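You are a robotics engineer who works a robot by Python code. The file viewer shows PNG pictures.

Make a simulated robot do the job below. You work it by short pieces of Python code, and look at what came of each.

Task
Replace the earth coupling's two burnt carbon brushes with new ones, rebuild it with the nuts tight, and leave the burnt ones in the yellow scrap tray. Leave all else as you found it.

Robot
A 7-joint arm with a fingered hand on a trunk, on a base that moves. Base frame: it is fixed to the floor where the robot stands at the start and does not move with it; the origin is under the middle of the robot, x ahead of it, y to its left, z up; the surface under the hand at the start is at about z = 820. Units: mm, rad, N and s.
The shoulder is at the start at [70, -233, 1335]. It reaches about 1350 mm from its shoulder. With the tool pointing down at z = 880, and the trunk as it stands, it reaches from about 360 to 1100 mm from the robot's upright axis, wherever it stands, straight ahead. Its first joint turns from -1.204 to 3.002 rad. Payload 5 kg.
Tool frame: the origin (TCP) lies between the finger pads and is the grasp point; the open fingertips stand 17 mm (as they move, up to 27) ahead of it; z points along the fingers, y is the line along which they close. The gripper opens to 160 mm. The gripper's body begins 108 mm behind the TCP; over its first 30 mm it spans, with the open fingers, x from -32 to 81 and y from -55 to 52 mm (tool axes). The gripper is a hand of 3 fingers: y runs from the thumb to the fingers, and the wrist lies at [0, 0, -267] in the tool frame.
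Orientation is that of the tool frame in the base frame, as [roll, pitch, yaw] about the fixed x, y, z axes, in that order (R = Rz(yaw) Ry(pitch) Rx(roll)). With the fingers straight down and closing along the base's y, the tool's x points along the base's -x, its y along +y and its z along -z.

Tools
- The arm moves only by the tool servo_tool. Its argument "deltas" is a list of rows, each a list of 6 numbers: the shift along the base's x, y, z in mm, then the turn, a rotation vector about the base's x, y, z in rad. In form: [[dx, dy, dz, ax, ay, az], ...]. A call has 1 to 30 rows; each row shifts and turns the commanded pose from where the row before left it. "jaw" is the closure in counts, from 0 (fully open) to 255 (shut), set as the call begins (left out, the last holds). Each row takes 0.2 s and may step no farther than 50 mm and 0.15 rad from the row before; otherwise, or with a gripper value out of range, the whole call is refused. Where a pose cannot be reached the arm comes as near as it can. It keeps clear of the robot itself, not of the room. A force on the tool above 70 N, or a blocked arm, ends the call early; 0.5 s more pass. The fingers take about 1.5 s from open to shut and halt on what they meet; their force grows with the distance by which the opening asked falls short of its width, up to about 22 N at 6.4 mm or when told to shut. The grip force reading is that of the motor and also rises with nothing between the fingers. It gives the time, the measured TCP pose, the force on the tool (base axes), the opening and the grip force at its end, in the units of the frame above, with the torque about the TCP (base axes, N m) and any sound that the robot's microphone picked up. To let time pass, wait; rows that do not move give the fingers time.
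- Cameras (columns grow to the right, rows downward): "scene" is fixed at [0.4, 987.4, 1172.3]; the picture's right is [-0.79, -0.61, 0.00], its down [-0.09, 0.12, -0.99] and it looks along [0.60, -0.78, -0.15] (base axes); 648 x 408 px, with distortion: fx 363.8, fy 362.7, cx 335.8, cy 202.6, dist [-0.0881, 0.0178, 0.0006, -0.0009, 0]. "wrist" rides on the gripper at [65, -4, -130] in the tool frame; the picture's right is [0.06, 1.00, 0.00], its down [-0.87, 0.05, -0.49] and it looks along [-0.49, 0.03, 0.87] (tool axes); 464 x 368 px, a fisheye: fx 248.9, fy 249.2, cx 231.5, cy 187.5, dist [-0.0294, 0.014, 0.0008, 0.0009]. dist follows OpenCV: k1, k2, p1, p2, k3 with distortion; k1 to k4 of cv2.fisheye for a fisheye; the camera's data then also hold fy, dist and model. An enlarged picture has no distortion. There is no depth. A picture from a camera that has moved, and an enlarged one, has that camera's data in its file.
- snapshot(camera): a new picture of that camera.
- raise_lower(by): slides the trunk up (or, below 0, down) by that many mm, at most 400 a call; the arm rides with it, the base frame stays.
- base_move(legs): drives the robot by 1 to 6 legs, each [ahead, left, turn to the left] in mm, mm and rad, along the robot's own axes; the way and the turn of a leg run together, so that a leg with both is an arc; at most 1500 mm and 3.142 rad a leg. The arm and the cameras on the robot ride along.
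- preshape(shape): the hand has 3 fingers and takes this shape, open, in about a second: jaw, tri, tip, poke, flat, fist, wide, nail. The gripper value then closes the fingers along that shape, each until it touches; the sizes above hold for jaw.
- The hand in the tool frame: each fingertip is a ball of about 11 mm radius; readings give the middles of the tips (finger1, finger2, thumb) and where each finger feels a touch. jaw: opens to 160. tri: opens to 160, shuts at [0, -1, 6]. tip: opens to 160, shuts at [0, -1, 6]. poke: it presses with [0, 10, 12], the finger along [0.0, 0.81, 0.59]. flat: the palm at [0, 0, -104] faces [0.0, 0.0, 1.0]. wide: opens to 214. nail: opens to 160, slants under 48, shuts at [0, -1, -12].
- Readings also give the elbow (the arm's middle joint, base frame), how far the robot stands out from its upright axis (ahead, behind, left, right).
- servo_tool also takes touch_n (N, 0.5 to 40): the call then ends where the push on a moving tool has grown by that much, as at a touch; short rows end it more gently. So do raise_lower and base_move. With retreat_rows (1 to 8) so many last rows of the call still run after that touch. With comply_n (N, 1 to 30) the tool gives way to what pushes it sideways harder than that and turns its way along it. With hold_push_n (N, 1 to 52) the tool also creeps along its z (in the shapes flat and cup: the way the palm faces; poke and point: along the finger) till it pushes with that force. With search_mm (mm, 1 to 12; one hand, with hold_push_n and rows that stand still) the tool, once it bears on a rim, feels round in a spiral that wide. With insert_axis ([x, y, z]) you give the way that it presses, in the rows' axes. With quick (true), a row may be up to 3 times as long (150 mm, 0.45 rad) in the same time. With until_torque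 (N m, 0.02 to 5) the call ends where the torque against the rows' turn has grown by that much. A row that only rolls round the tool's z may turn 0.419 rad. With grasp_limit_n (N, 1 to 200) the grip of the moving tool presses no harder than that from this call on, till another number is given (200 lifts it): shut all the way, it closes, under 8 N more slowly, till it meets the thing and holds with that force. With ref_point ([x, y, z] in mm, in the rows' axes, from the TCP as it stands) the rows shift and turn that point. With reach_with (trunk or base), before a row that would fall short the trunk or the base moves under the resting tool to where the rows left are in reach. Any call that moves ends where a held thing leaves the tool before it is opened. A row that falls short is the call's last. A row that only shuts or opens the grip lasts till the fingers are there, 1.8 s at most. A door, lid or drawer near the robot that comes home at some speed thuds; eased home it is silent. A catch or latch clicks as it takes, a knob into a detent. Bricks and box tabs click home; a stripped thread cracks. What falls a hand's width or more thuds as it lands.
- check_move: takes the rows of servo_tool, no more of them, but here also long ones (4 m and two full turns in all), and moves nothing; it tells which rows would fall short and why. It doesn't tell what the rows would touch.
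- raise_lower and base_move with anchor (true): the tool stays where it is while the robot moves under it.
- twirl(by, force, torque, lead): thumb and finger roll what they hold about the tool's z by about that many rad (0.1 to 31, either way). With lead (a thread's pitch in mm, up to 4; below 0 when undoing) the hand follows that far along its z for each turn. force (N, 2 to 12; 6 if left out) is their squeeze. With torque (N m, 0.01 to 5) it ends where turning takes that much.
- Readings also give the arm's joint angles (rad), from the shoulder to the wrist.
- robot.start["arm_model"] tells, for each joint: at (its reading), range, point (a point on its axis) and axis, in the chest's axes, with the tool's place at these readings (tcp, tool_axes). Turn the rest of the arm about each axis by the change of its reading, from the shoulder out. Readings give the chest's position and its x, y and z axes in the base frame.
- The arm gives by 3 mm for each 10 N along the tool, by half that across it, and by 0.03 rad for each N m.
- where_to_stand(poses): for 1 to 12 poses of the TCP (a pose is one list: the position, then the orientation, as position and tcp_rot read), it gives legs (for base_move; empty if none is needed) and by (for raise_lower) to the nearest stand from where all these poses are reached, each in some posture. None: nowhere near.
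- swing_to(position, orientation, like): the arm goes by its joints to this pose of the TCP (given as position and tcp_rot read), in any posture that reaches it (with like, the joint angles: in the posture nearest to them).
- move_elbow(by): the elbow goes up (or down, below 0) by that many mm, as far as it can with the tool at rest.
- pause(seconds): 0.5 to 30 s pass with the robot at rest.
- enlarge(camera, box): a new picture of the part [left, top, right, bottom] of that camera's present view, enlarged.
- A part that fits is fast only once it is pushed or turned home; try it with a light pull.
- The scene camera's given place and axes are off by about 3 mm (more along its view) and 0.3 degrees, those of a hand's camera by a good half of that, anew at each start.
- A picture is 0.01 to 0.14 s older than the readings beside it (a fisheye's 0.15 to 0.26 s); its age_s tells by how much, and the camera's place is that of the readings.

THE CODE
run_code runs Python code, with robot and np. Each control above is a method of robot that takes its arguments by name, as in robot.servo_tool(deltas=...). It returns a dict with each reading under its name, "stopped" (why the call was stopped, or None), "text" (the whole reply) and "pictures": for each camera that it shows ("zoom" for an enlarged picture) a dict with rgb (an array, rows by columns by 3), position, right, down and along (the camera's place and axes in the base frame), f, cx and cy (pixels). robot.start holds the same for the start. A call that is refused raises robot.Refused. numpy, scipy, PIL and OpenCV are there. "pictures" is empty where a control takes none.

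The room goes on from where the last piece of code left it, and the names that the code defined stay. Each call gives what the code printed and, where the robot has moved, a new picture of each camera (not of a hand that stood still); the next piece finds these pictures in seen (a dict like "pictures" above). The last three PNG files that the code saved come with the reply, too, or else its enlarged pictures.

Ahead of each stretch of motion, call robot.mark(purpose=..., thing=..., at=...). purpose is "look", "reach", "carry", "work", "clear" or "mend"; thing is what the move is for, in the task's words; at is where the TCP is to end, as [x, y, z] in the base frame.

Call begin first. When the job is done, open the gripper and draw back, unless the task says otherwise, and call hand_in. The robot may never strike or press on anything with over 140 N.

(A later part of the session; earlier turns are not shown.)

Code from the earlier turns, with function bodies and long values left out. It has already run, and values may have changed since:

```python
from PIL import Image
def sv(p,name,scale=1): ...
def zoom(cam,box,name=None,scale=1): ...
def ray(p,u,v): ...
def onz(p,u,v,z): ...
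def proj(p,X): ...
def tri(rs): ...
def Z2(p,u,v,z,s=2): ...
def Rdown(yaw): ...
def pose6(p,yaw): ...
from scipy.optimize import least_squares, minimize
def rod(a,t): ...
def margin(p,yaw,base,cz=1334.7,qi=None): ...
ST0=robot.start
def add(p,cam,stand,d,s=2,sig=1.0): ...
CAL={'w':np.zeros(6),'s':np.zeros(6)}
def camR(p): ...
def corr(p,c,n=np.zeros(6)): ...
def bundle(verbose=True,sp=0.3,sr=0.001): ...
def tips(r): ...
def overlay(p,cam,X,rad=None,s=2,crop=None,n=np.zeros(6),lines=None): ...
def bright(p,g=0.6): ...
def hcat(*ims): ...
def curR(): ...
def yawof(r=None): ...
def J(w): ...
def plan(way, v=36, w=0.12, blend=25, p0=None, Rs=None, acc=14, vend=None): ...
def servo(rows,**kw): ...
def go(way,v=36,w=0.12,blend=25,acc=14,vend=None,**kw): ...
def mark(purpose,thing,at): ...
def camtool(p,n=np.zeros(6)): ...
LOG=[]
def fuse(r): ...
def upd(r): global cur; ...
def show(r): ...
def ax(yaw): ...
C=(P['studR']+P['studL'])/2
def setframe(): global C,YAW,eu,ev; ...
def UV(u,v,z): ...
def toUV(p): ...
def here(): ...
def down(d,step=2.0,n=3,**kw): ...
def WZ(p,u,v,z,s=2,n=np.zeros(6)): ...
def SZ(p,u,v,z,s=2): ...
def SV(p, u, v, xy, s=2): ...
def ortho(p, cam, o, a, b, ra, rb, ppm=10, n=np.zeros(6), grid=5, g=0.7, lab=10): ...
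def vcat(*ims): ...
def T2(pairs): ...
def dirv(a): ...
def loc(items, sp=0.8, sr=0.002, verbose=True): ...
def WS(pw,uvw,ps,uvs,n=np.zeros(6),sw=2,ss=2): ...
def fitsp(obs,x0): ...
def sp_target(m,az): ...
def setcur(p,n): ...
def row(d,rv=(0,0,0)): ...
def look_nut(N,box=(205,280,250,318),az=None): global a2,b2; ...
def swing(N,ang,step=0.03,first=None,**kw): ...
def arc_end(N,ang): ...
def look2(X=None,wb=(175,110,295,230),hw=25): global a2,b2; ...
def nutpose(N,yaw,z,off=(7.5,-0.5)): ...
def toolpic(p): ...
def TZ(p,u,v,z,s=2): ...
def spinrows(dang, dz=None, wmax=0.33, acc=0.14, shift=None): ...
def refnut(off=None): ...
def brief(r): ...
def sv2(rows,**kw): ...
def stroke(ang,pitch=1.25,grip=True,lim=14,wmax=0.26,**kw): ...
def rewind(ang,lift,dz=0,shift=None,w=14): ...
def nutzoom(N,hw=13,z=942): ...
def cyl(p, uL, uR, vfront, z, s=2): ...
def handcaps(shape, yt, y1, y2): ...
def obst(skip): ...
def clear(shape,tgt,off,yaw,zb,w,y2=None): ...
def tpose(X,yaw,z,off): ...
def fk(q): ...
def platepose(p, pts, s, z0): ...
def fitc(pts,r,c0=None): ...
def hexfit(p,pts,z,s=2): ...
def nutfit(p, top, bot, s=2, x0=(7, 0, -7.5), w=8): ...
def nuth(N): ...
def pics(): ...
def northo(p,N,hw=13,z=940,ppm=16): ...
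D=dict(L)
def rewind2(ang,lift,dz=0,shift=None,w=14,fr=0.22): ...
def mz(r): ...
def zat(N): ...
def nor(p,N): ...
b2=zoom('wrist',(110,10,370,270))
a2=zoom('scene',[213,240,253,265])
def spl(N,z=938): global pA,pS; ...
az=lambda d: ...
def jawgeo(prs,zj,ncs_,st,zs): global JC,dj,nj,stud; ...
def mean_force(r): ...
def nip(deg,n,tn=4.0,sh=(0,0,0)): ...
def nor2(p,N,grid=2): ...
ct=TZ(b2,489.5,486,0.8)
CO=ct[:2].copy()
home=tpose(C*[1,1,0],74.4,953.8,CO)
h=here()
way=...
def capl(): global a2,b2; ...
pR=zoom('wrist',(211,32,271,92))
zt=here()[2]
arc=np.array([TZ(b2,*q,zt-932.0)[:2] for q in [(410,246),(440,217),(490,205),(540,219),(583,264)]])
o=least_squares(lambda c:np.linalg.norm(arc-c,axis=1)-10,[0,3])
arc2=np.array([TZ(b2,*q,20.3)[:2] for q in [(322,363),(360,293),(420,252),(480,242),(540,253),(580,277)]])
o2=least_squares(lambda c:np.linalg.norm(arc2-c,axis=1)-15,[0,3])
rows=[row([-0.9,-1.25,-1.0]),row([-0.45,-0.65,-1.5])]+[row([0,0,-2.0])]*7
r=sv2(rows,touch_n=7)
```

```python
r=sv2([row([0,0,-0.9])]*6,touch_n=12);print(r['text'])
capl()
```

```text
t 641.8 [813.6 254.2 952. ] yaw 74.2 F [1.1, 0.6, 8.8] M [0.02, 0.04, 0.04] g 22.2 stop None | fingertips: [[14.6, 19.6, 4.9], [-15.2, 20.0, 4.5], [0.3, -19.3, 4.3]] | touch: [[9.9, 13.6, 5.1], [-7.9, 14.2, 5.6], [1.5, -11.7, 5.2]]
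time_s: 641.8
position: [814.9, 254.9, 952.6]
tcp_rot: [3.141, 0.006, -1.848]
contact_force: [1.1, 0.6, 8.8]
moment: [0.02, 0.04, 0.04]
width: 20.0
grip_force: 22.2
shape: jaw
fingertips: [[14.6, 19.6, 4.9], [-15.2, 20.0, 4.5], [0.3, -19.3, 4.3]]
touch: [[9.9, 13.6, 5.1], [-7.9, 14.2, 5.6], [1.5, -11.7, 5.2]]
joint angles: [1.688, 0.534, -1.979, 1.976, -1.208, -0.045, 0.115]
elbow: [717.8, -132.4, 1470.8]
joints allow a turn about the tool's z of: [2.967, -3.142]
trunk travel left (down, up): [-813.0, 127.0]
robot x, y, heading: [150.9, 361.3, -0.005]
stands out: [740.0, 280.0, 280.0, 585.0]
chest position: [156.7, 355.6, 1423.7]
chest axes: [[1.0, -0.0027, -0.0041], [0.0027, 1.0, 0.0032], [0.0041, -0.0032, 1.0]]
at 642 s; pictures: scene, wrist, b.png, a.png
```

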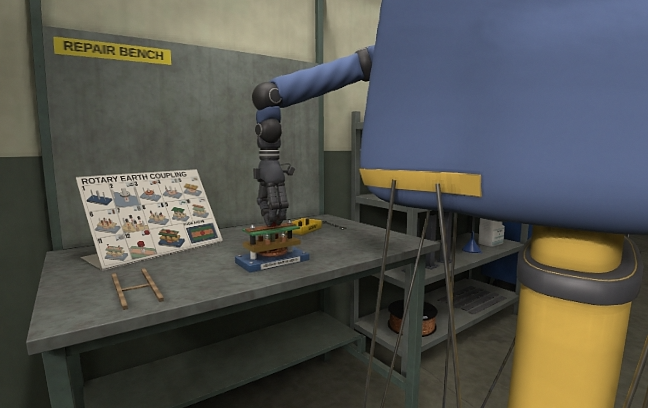

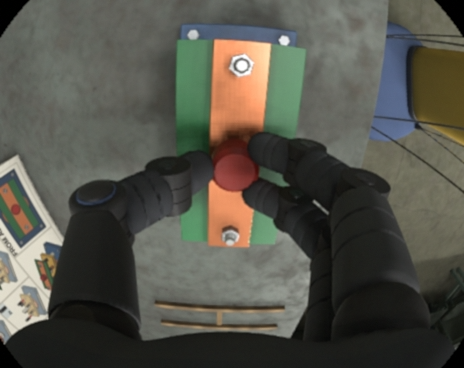

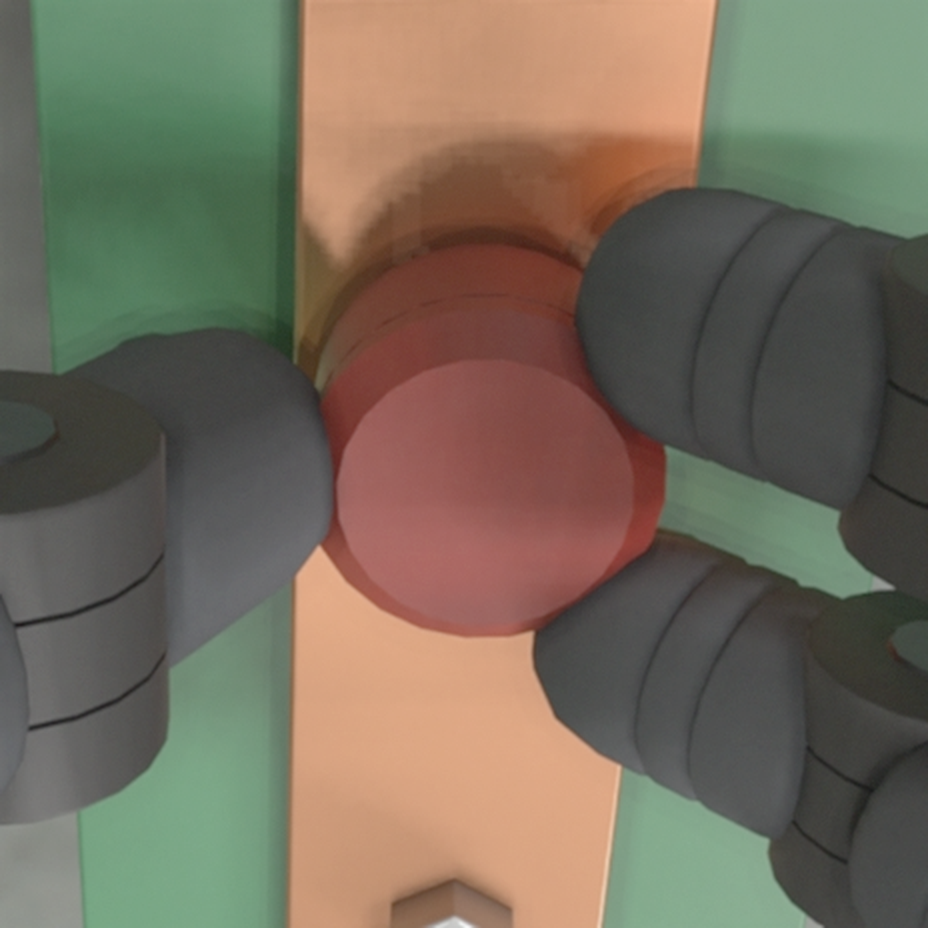

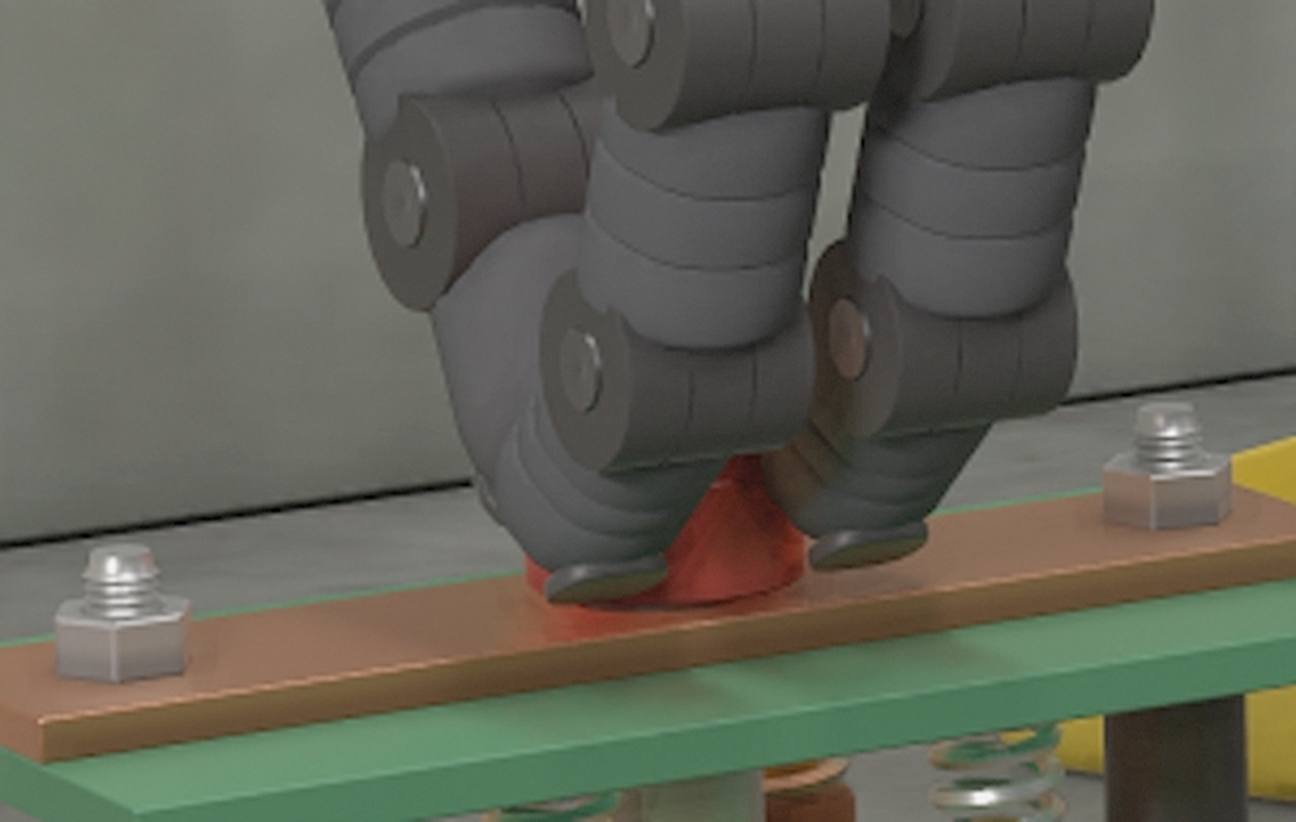

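```python
def cor(p):
    q=corr(p,CAL['s']);N=C*[1,1,0];d=N+[0,0,940]-q['position'];d[2]=0;d/=np.linalg.norm(d);rt=np.array([d[1],-d[0],0])
    return ortho(p,'s',N,rt,[0,0,1],(-20,20),(924,960),16,grid=2,lab=4)
im=vcat(hcat(cor(D['S0']),cor(a2)),hcat(cor(D['SH2']),cor(D['S5'])));im.save('cmp.png')
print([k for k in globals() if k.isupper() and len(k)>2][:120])
```

```text
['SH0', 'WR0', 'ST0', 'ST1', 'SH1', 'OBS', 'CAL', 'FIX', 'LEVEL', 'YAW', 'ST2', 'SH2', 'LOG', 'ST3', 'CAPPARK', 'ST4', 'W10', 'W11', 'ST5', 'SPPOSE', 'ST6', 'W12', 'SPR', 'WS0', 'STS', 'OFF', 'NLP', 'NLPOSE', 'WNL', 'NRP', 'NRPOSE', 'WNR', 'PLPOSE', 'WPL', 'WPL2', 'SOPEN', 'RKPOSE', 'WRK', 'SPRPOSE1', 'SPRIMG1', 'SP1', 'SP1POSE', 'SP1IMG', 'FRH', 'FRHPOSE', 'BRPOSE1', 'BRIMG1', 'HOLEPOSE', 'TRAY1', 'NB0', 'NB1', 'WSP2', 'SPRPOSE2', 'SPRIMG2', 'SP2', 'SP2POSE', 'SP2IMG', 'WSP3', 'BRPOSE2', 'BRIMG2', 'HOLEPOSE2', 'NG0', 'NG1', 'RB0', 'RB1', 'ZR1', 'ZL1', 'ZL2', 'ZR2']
at 642 s; pictures: cmp.png
```

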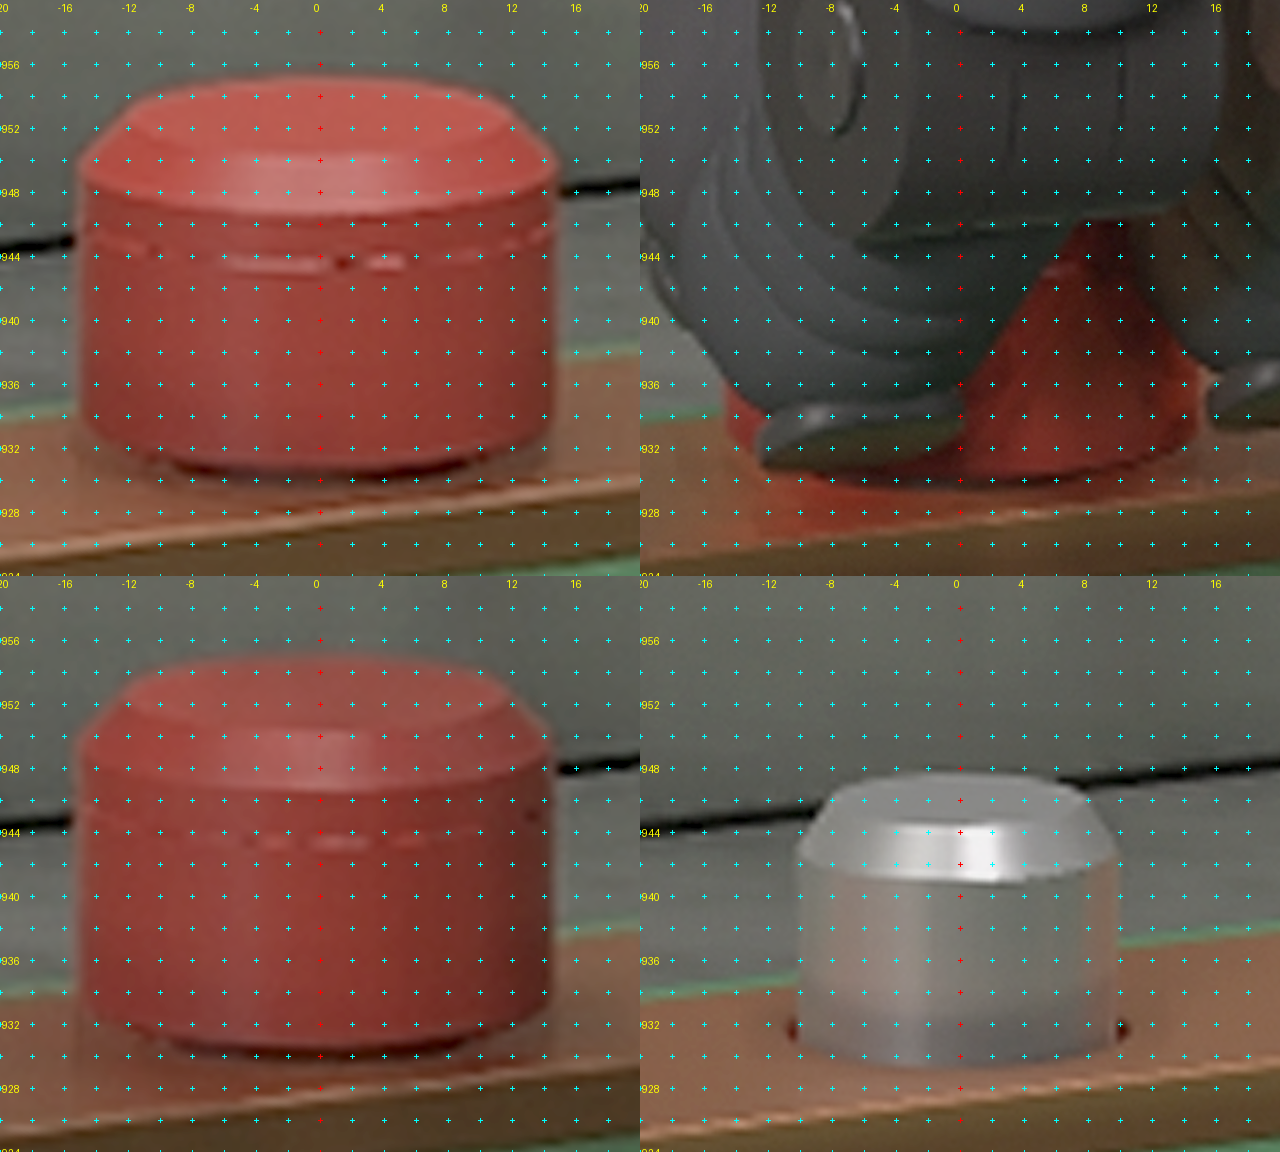

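```python
r=sv2([row([0,0,-0.9])]*5,touch_n=13)
capl()
```

```text
t 643.2 [814.7 254.8 951.3] yaw 74.3 F [-0.9, 0.4, 18.6] M [-0.05, 0.06, 0.02] g 21.9 stop None | fingertips: [[14.6, 19.6, 4.9], [-15.2, 20.0, 4.5], [0.3, -19.3, 4.3]] | touch: [[9.5, 14.6, 4.5], [-10.1, 13.7, 5.4], [0.6, -12.1, 3.5]] | heard: snap
at 643 s; pictures: scene, wrist, b.png, a.png
```

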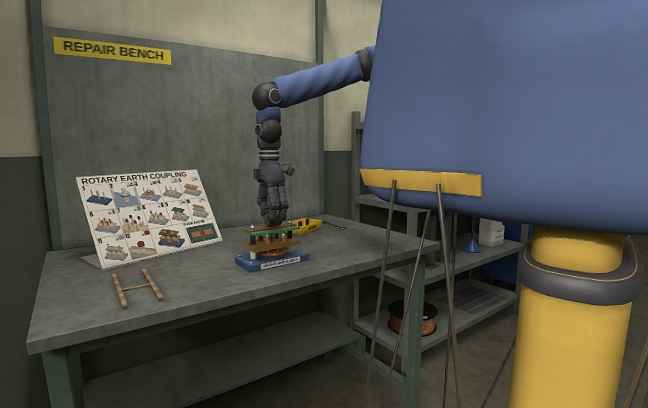

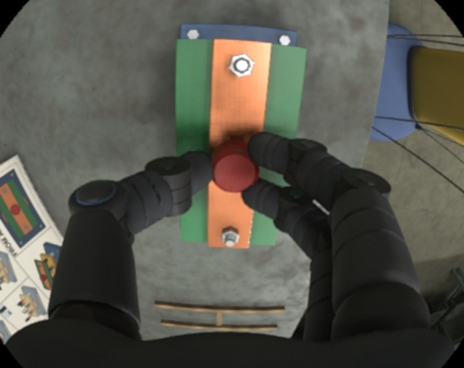

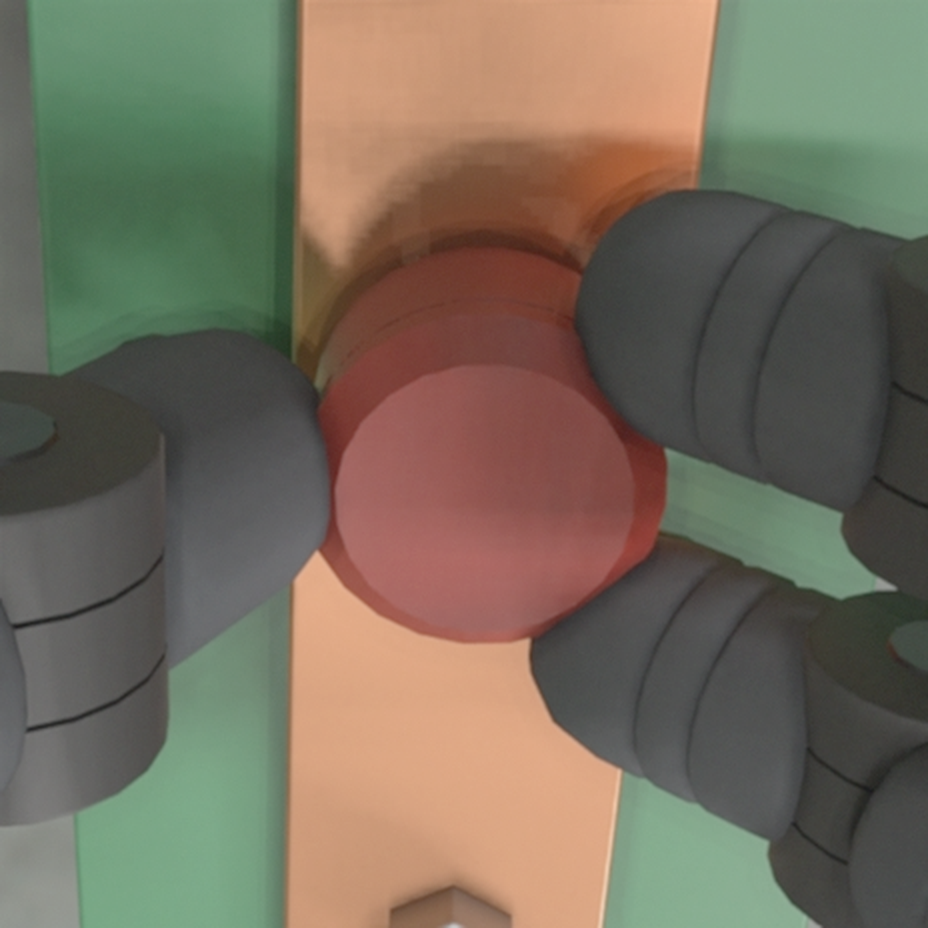

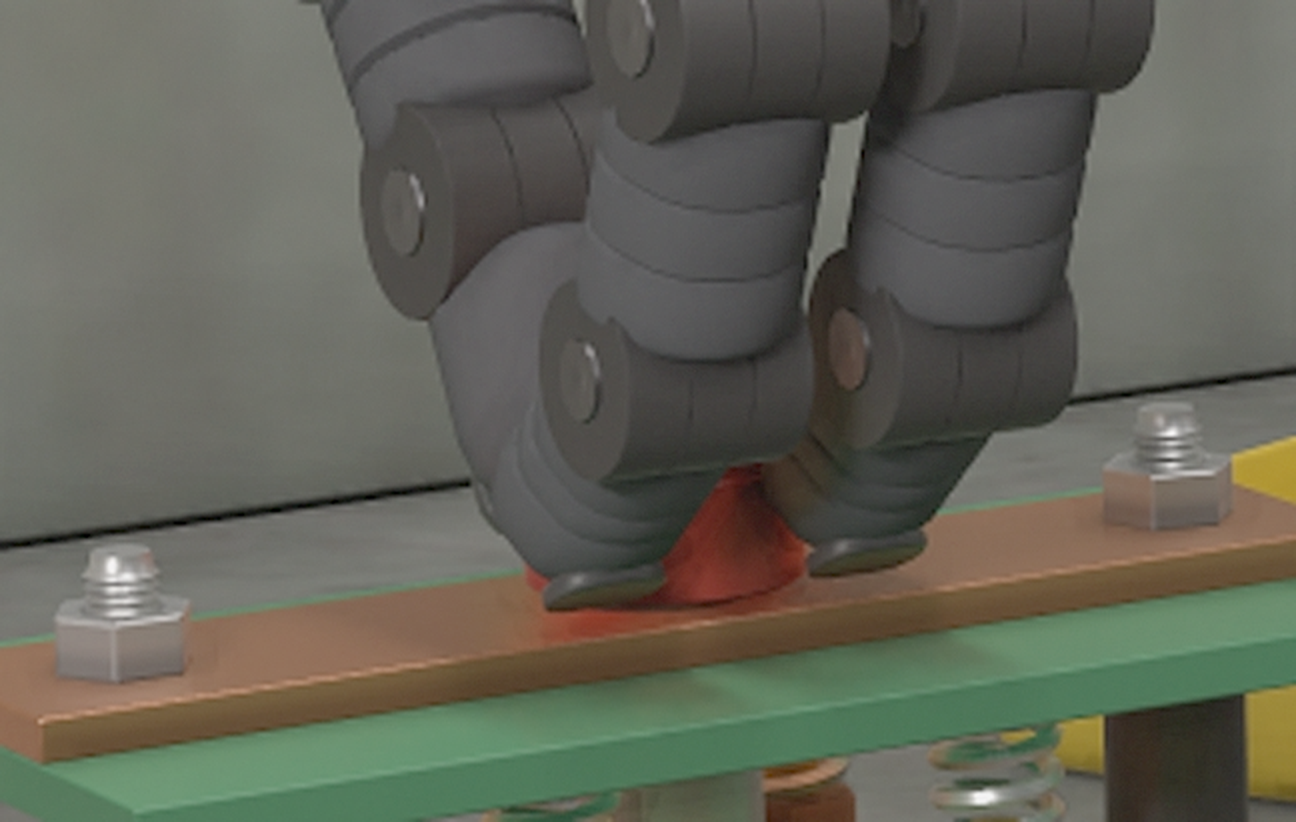

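```python
end=np.r_[here()[:2]+[-70,-40],1100]
mark('clear','red cap',end)
r=sv2([row([0,0,3.0]),row([0,0,2.5])])
r=sv2([row([0,0,0.5]),row([0,0,0.8]),row([0,0,1.0])],jaw=J(62))
print(r['width'])
h=here()
r=go([(h+[0,0,60],74.4),(end,74.4)],v=40,blend=35,acc=10,vend=12,jaw=0)
```

```text
t 644.0 [814.4 256.2 952.4] yaw 74.2 F [-0.2, 0.1, 3.8] M [-0.01, 0.1, 0.0] g 22.1 stop None | fingertips: [[14.9, 20.1, 5.7], [-15.2, 20.0, 4.5], [0.3, -19.3, 4.3]] | touch: [[10.3, 14.8, 5.2], [-10.1, 13.7, 4.4], [1.9, -10.5, 3.6]]
t 646.7 [814.  255.  952.6] yaw 74.2 F [0.1, -0.6, 0.2] M [0.01, -0.02, 0.01] g 0.2 stop None | fingertips: [[14.4, 41.0, 6.3], [-15.3, 42.4, 5.8], [0.2, -43.2, 4.6]]
62.3
t 648.8 pos [744.38, 214.42, 1100.02] (read [745.3, 214.5, 1100.8] cam [ 744.   214.4 1099.7] ) yaw 74.2 rot [3.1397, 0.0011] F [0.1, 0.0, 0.5] M [0.0, -0.03, 0.03] w 159.6 g 0.0 stop None
   fingertips: [[15.0, 90.9, 5.8], [-14.8, 89.6, 6.2], [0.0, -91.8, 4.8]] | joint angles: [1.995, 0.634, -2.004, 2.236, -1.229, 0.159, 0.258] | joints allow a turn about the tool's z of: [2.793, -3.316]
at 649 s; pictures: scene, wrist
```

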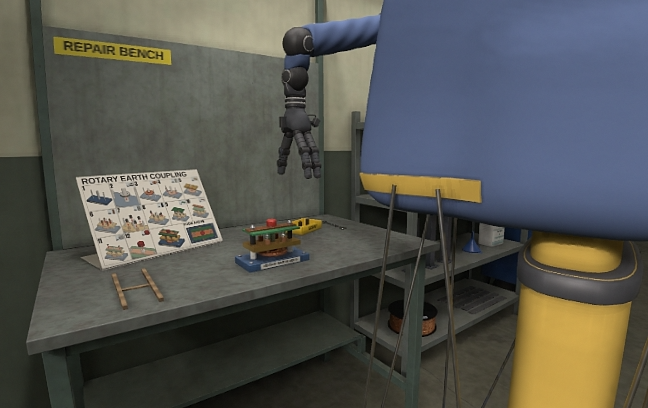

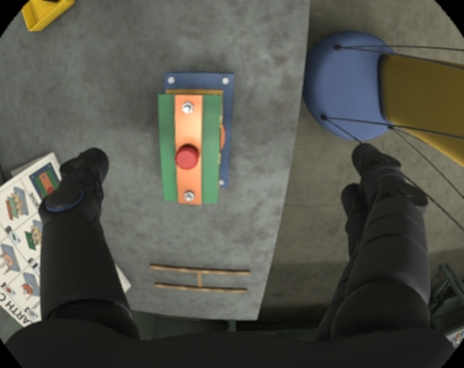

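```python
F1=zoom('scene',[228,210,328,273]);F2=zoom('scene',[270,200,370,263]);F3=zoom('scene',[70,160,260,320])
im=vcat(hcat(bright(D['S0']),bright(F1)),hcat(bright(D['S1']),bright(F2))) if isinstance(bright(F1),Image.Image) else None
if im is None:
    toI=lambda p:Image.fromarray(np.asarray(p['rgb'] if isinstance(p,dict) else p).astype('uint8'))
    im=vcat(hcat(toI(bright(D['S0'])),toI(bright(F1))),hcat(toI(bright(D['S1'])),toI(bright(F2))))
im.save('cmp.png')
hcat(cor(D['S0']),cor(zat(C*[1,1,0]))).save('cap.png')
s0=Image.fromarray(ST0['pictures']['scene']['rgb']);s1=Image.fromarray(seen['scene']['rgb'])
vcat(s0.crop((20,150,450,360)).resize((1290,630),Image.LANCZOS),s1.crop((20,150,450,360)).resize((1290,630),Image.LANCZOS)).save('all.png')
```

```text
at 649 s; pictures: cmp.png, cap.png, all.png
```

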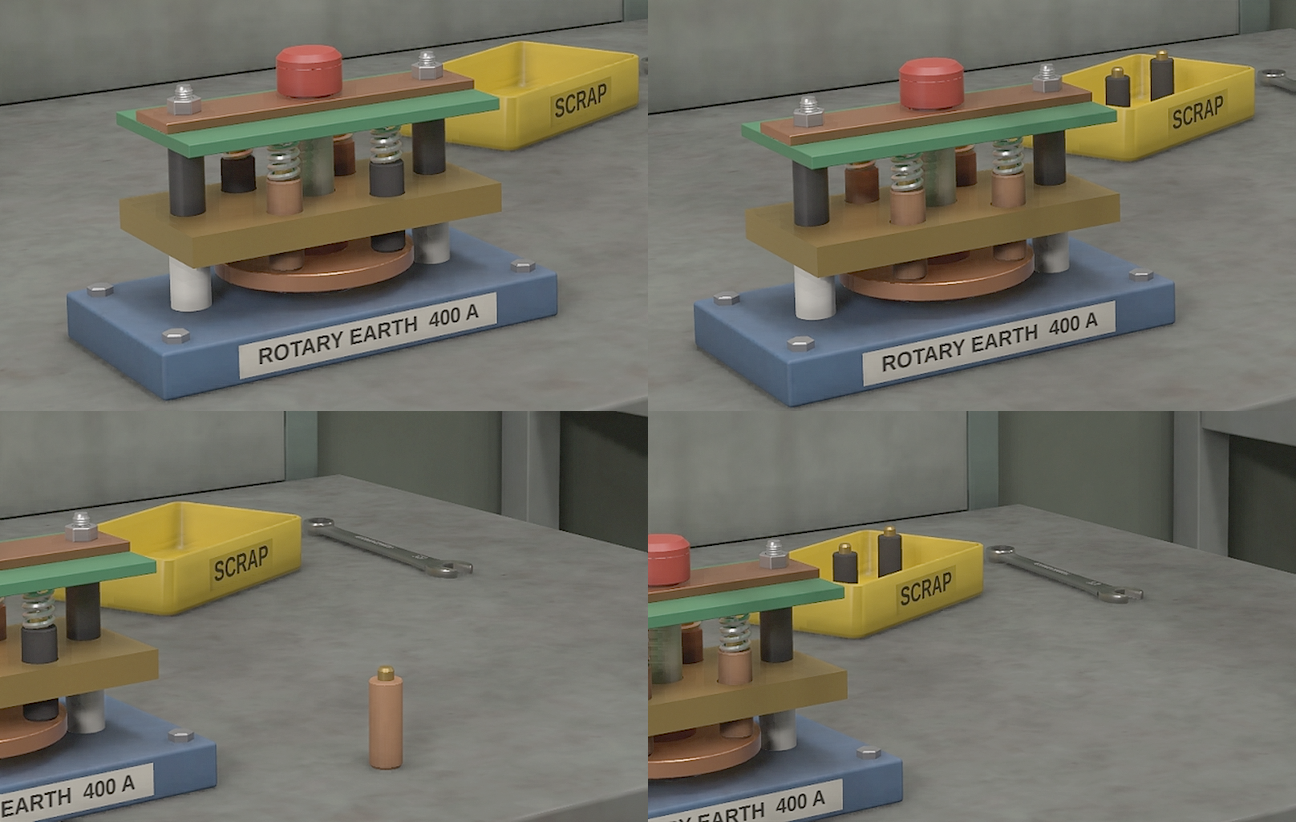

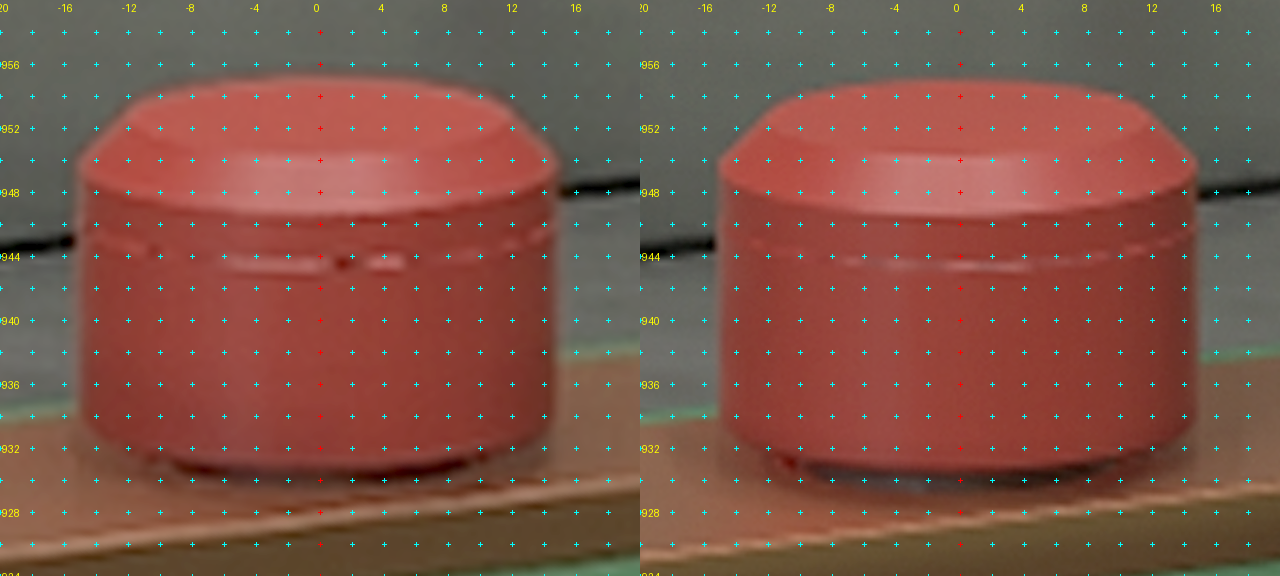

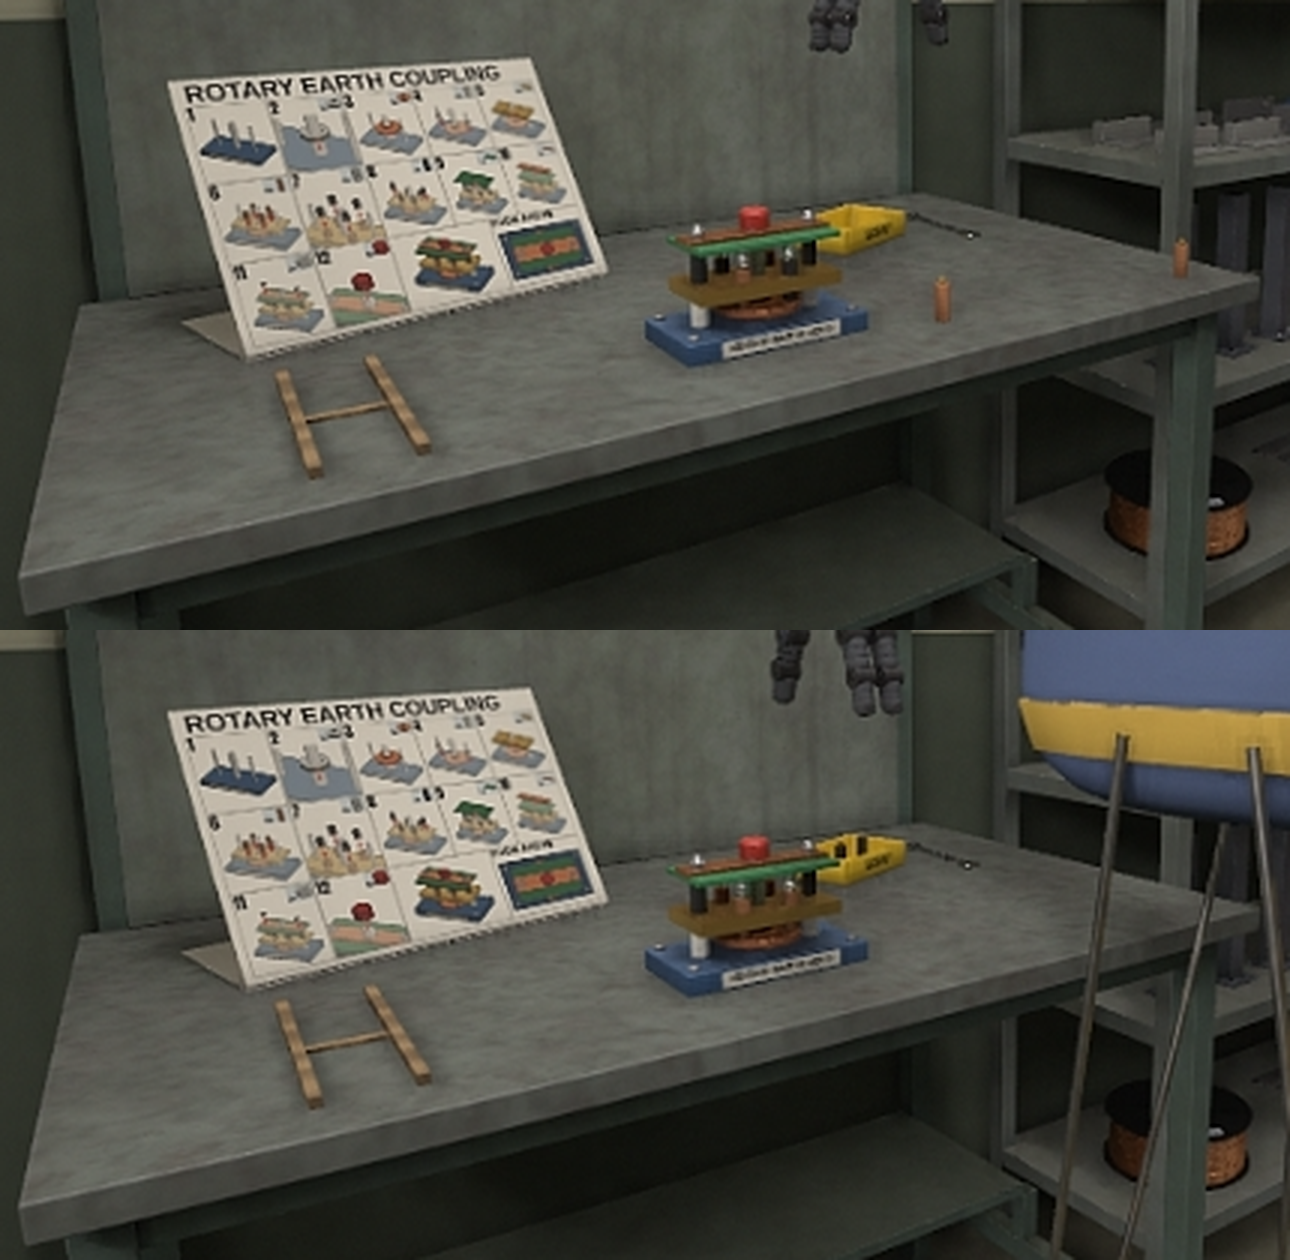

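```python
for x in LOG:
    r_=x[0] if isinstance(x,tuple) else x
    if isinstance(r_,dict) and r_.get('heard'): print(r_['time_s'],r_['heard'])
sv(bright(zoom('scene',[244,216,300,252])),'a.png',2)
```

```text
12.5 pop
643.2 snap
at 649 s; pictures: a.png
```

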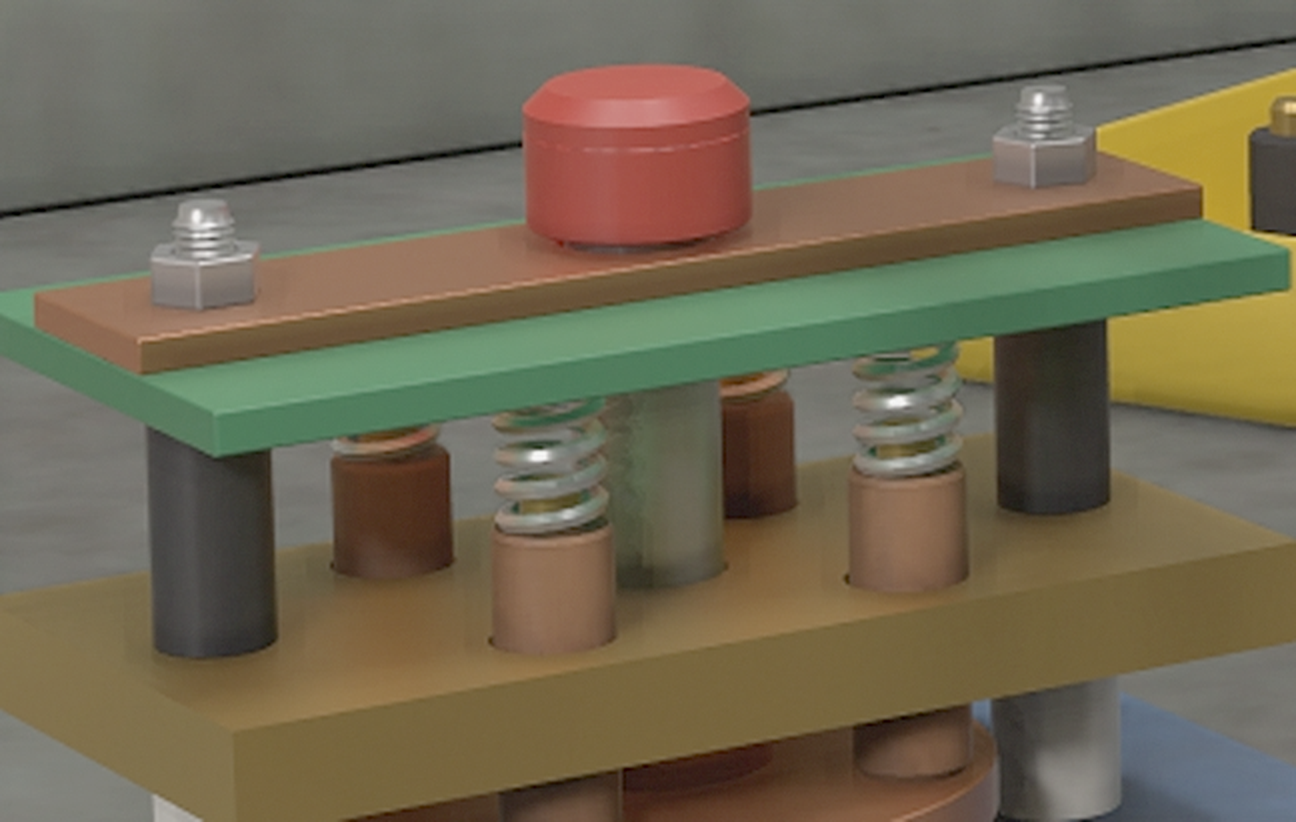

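Request:
hand_in()

```text
Handed in.
```

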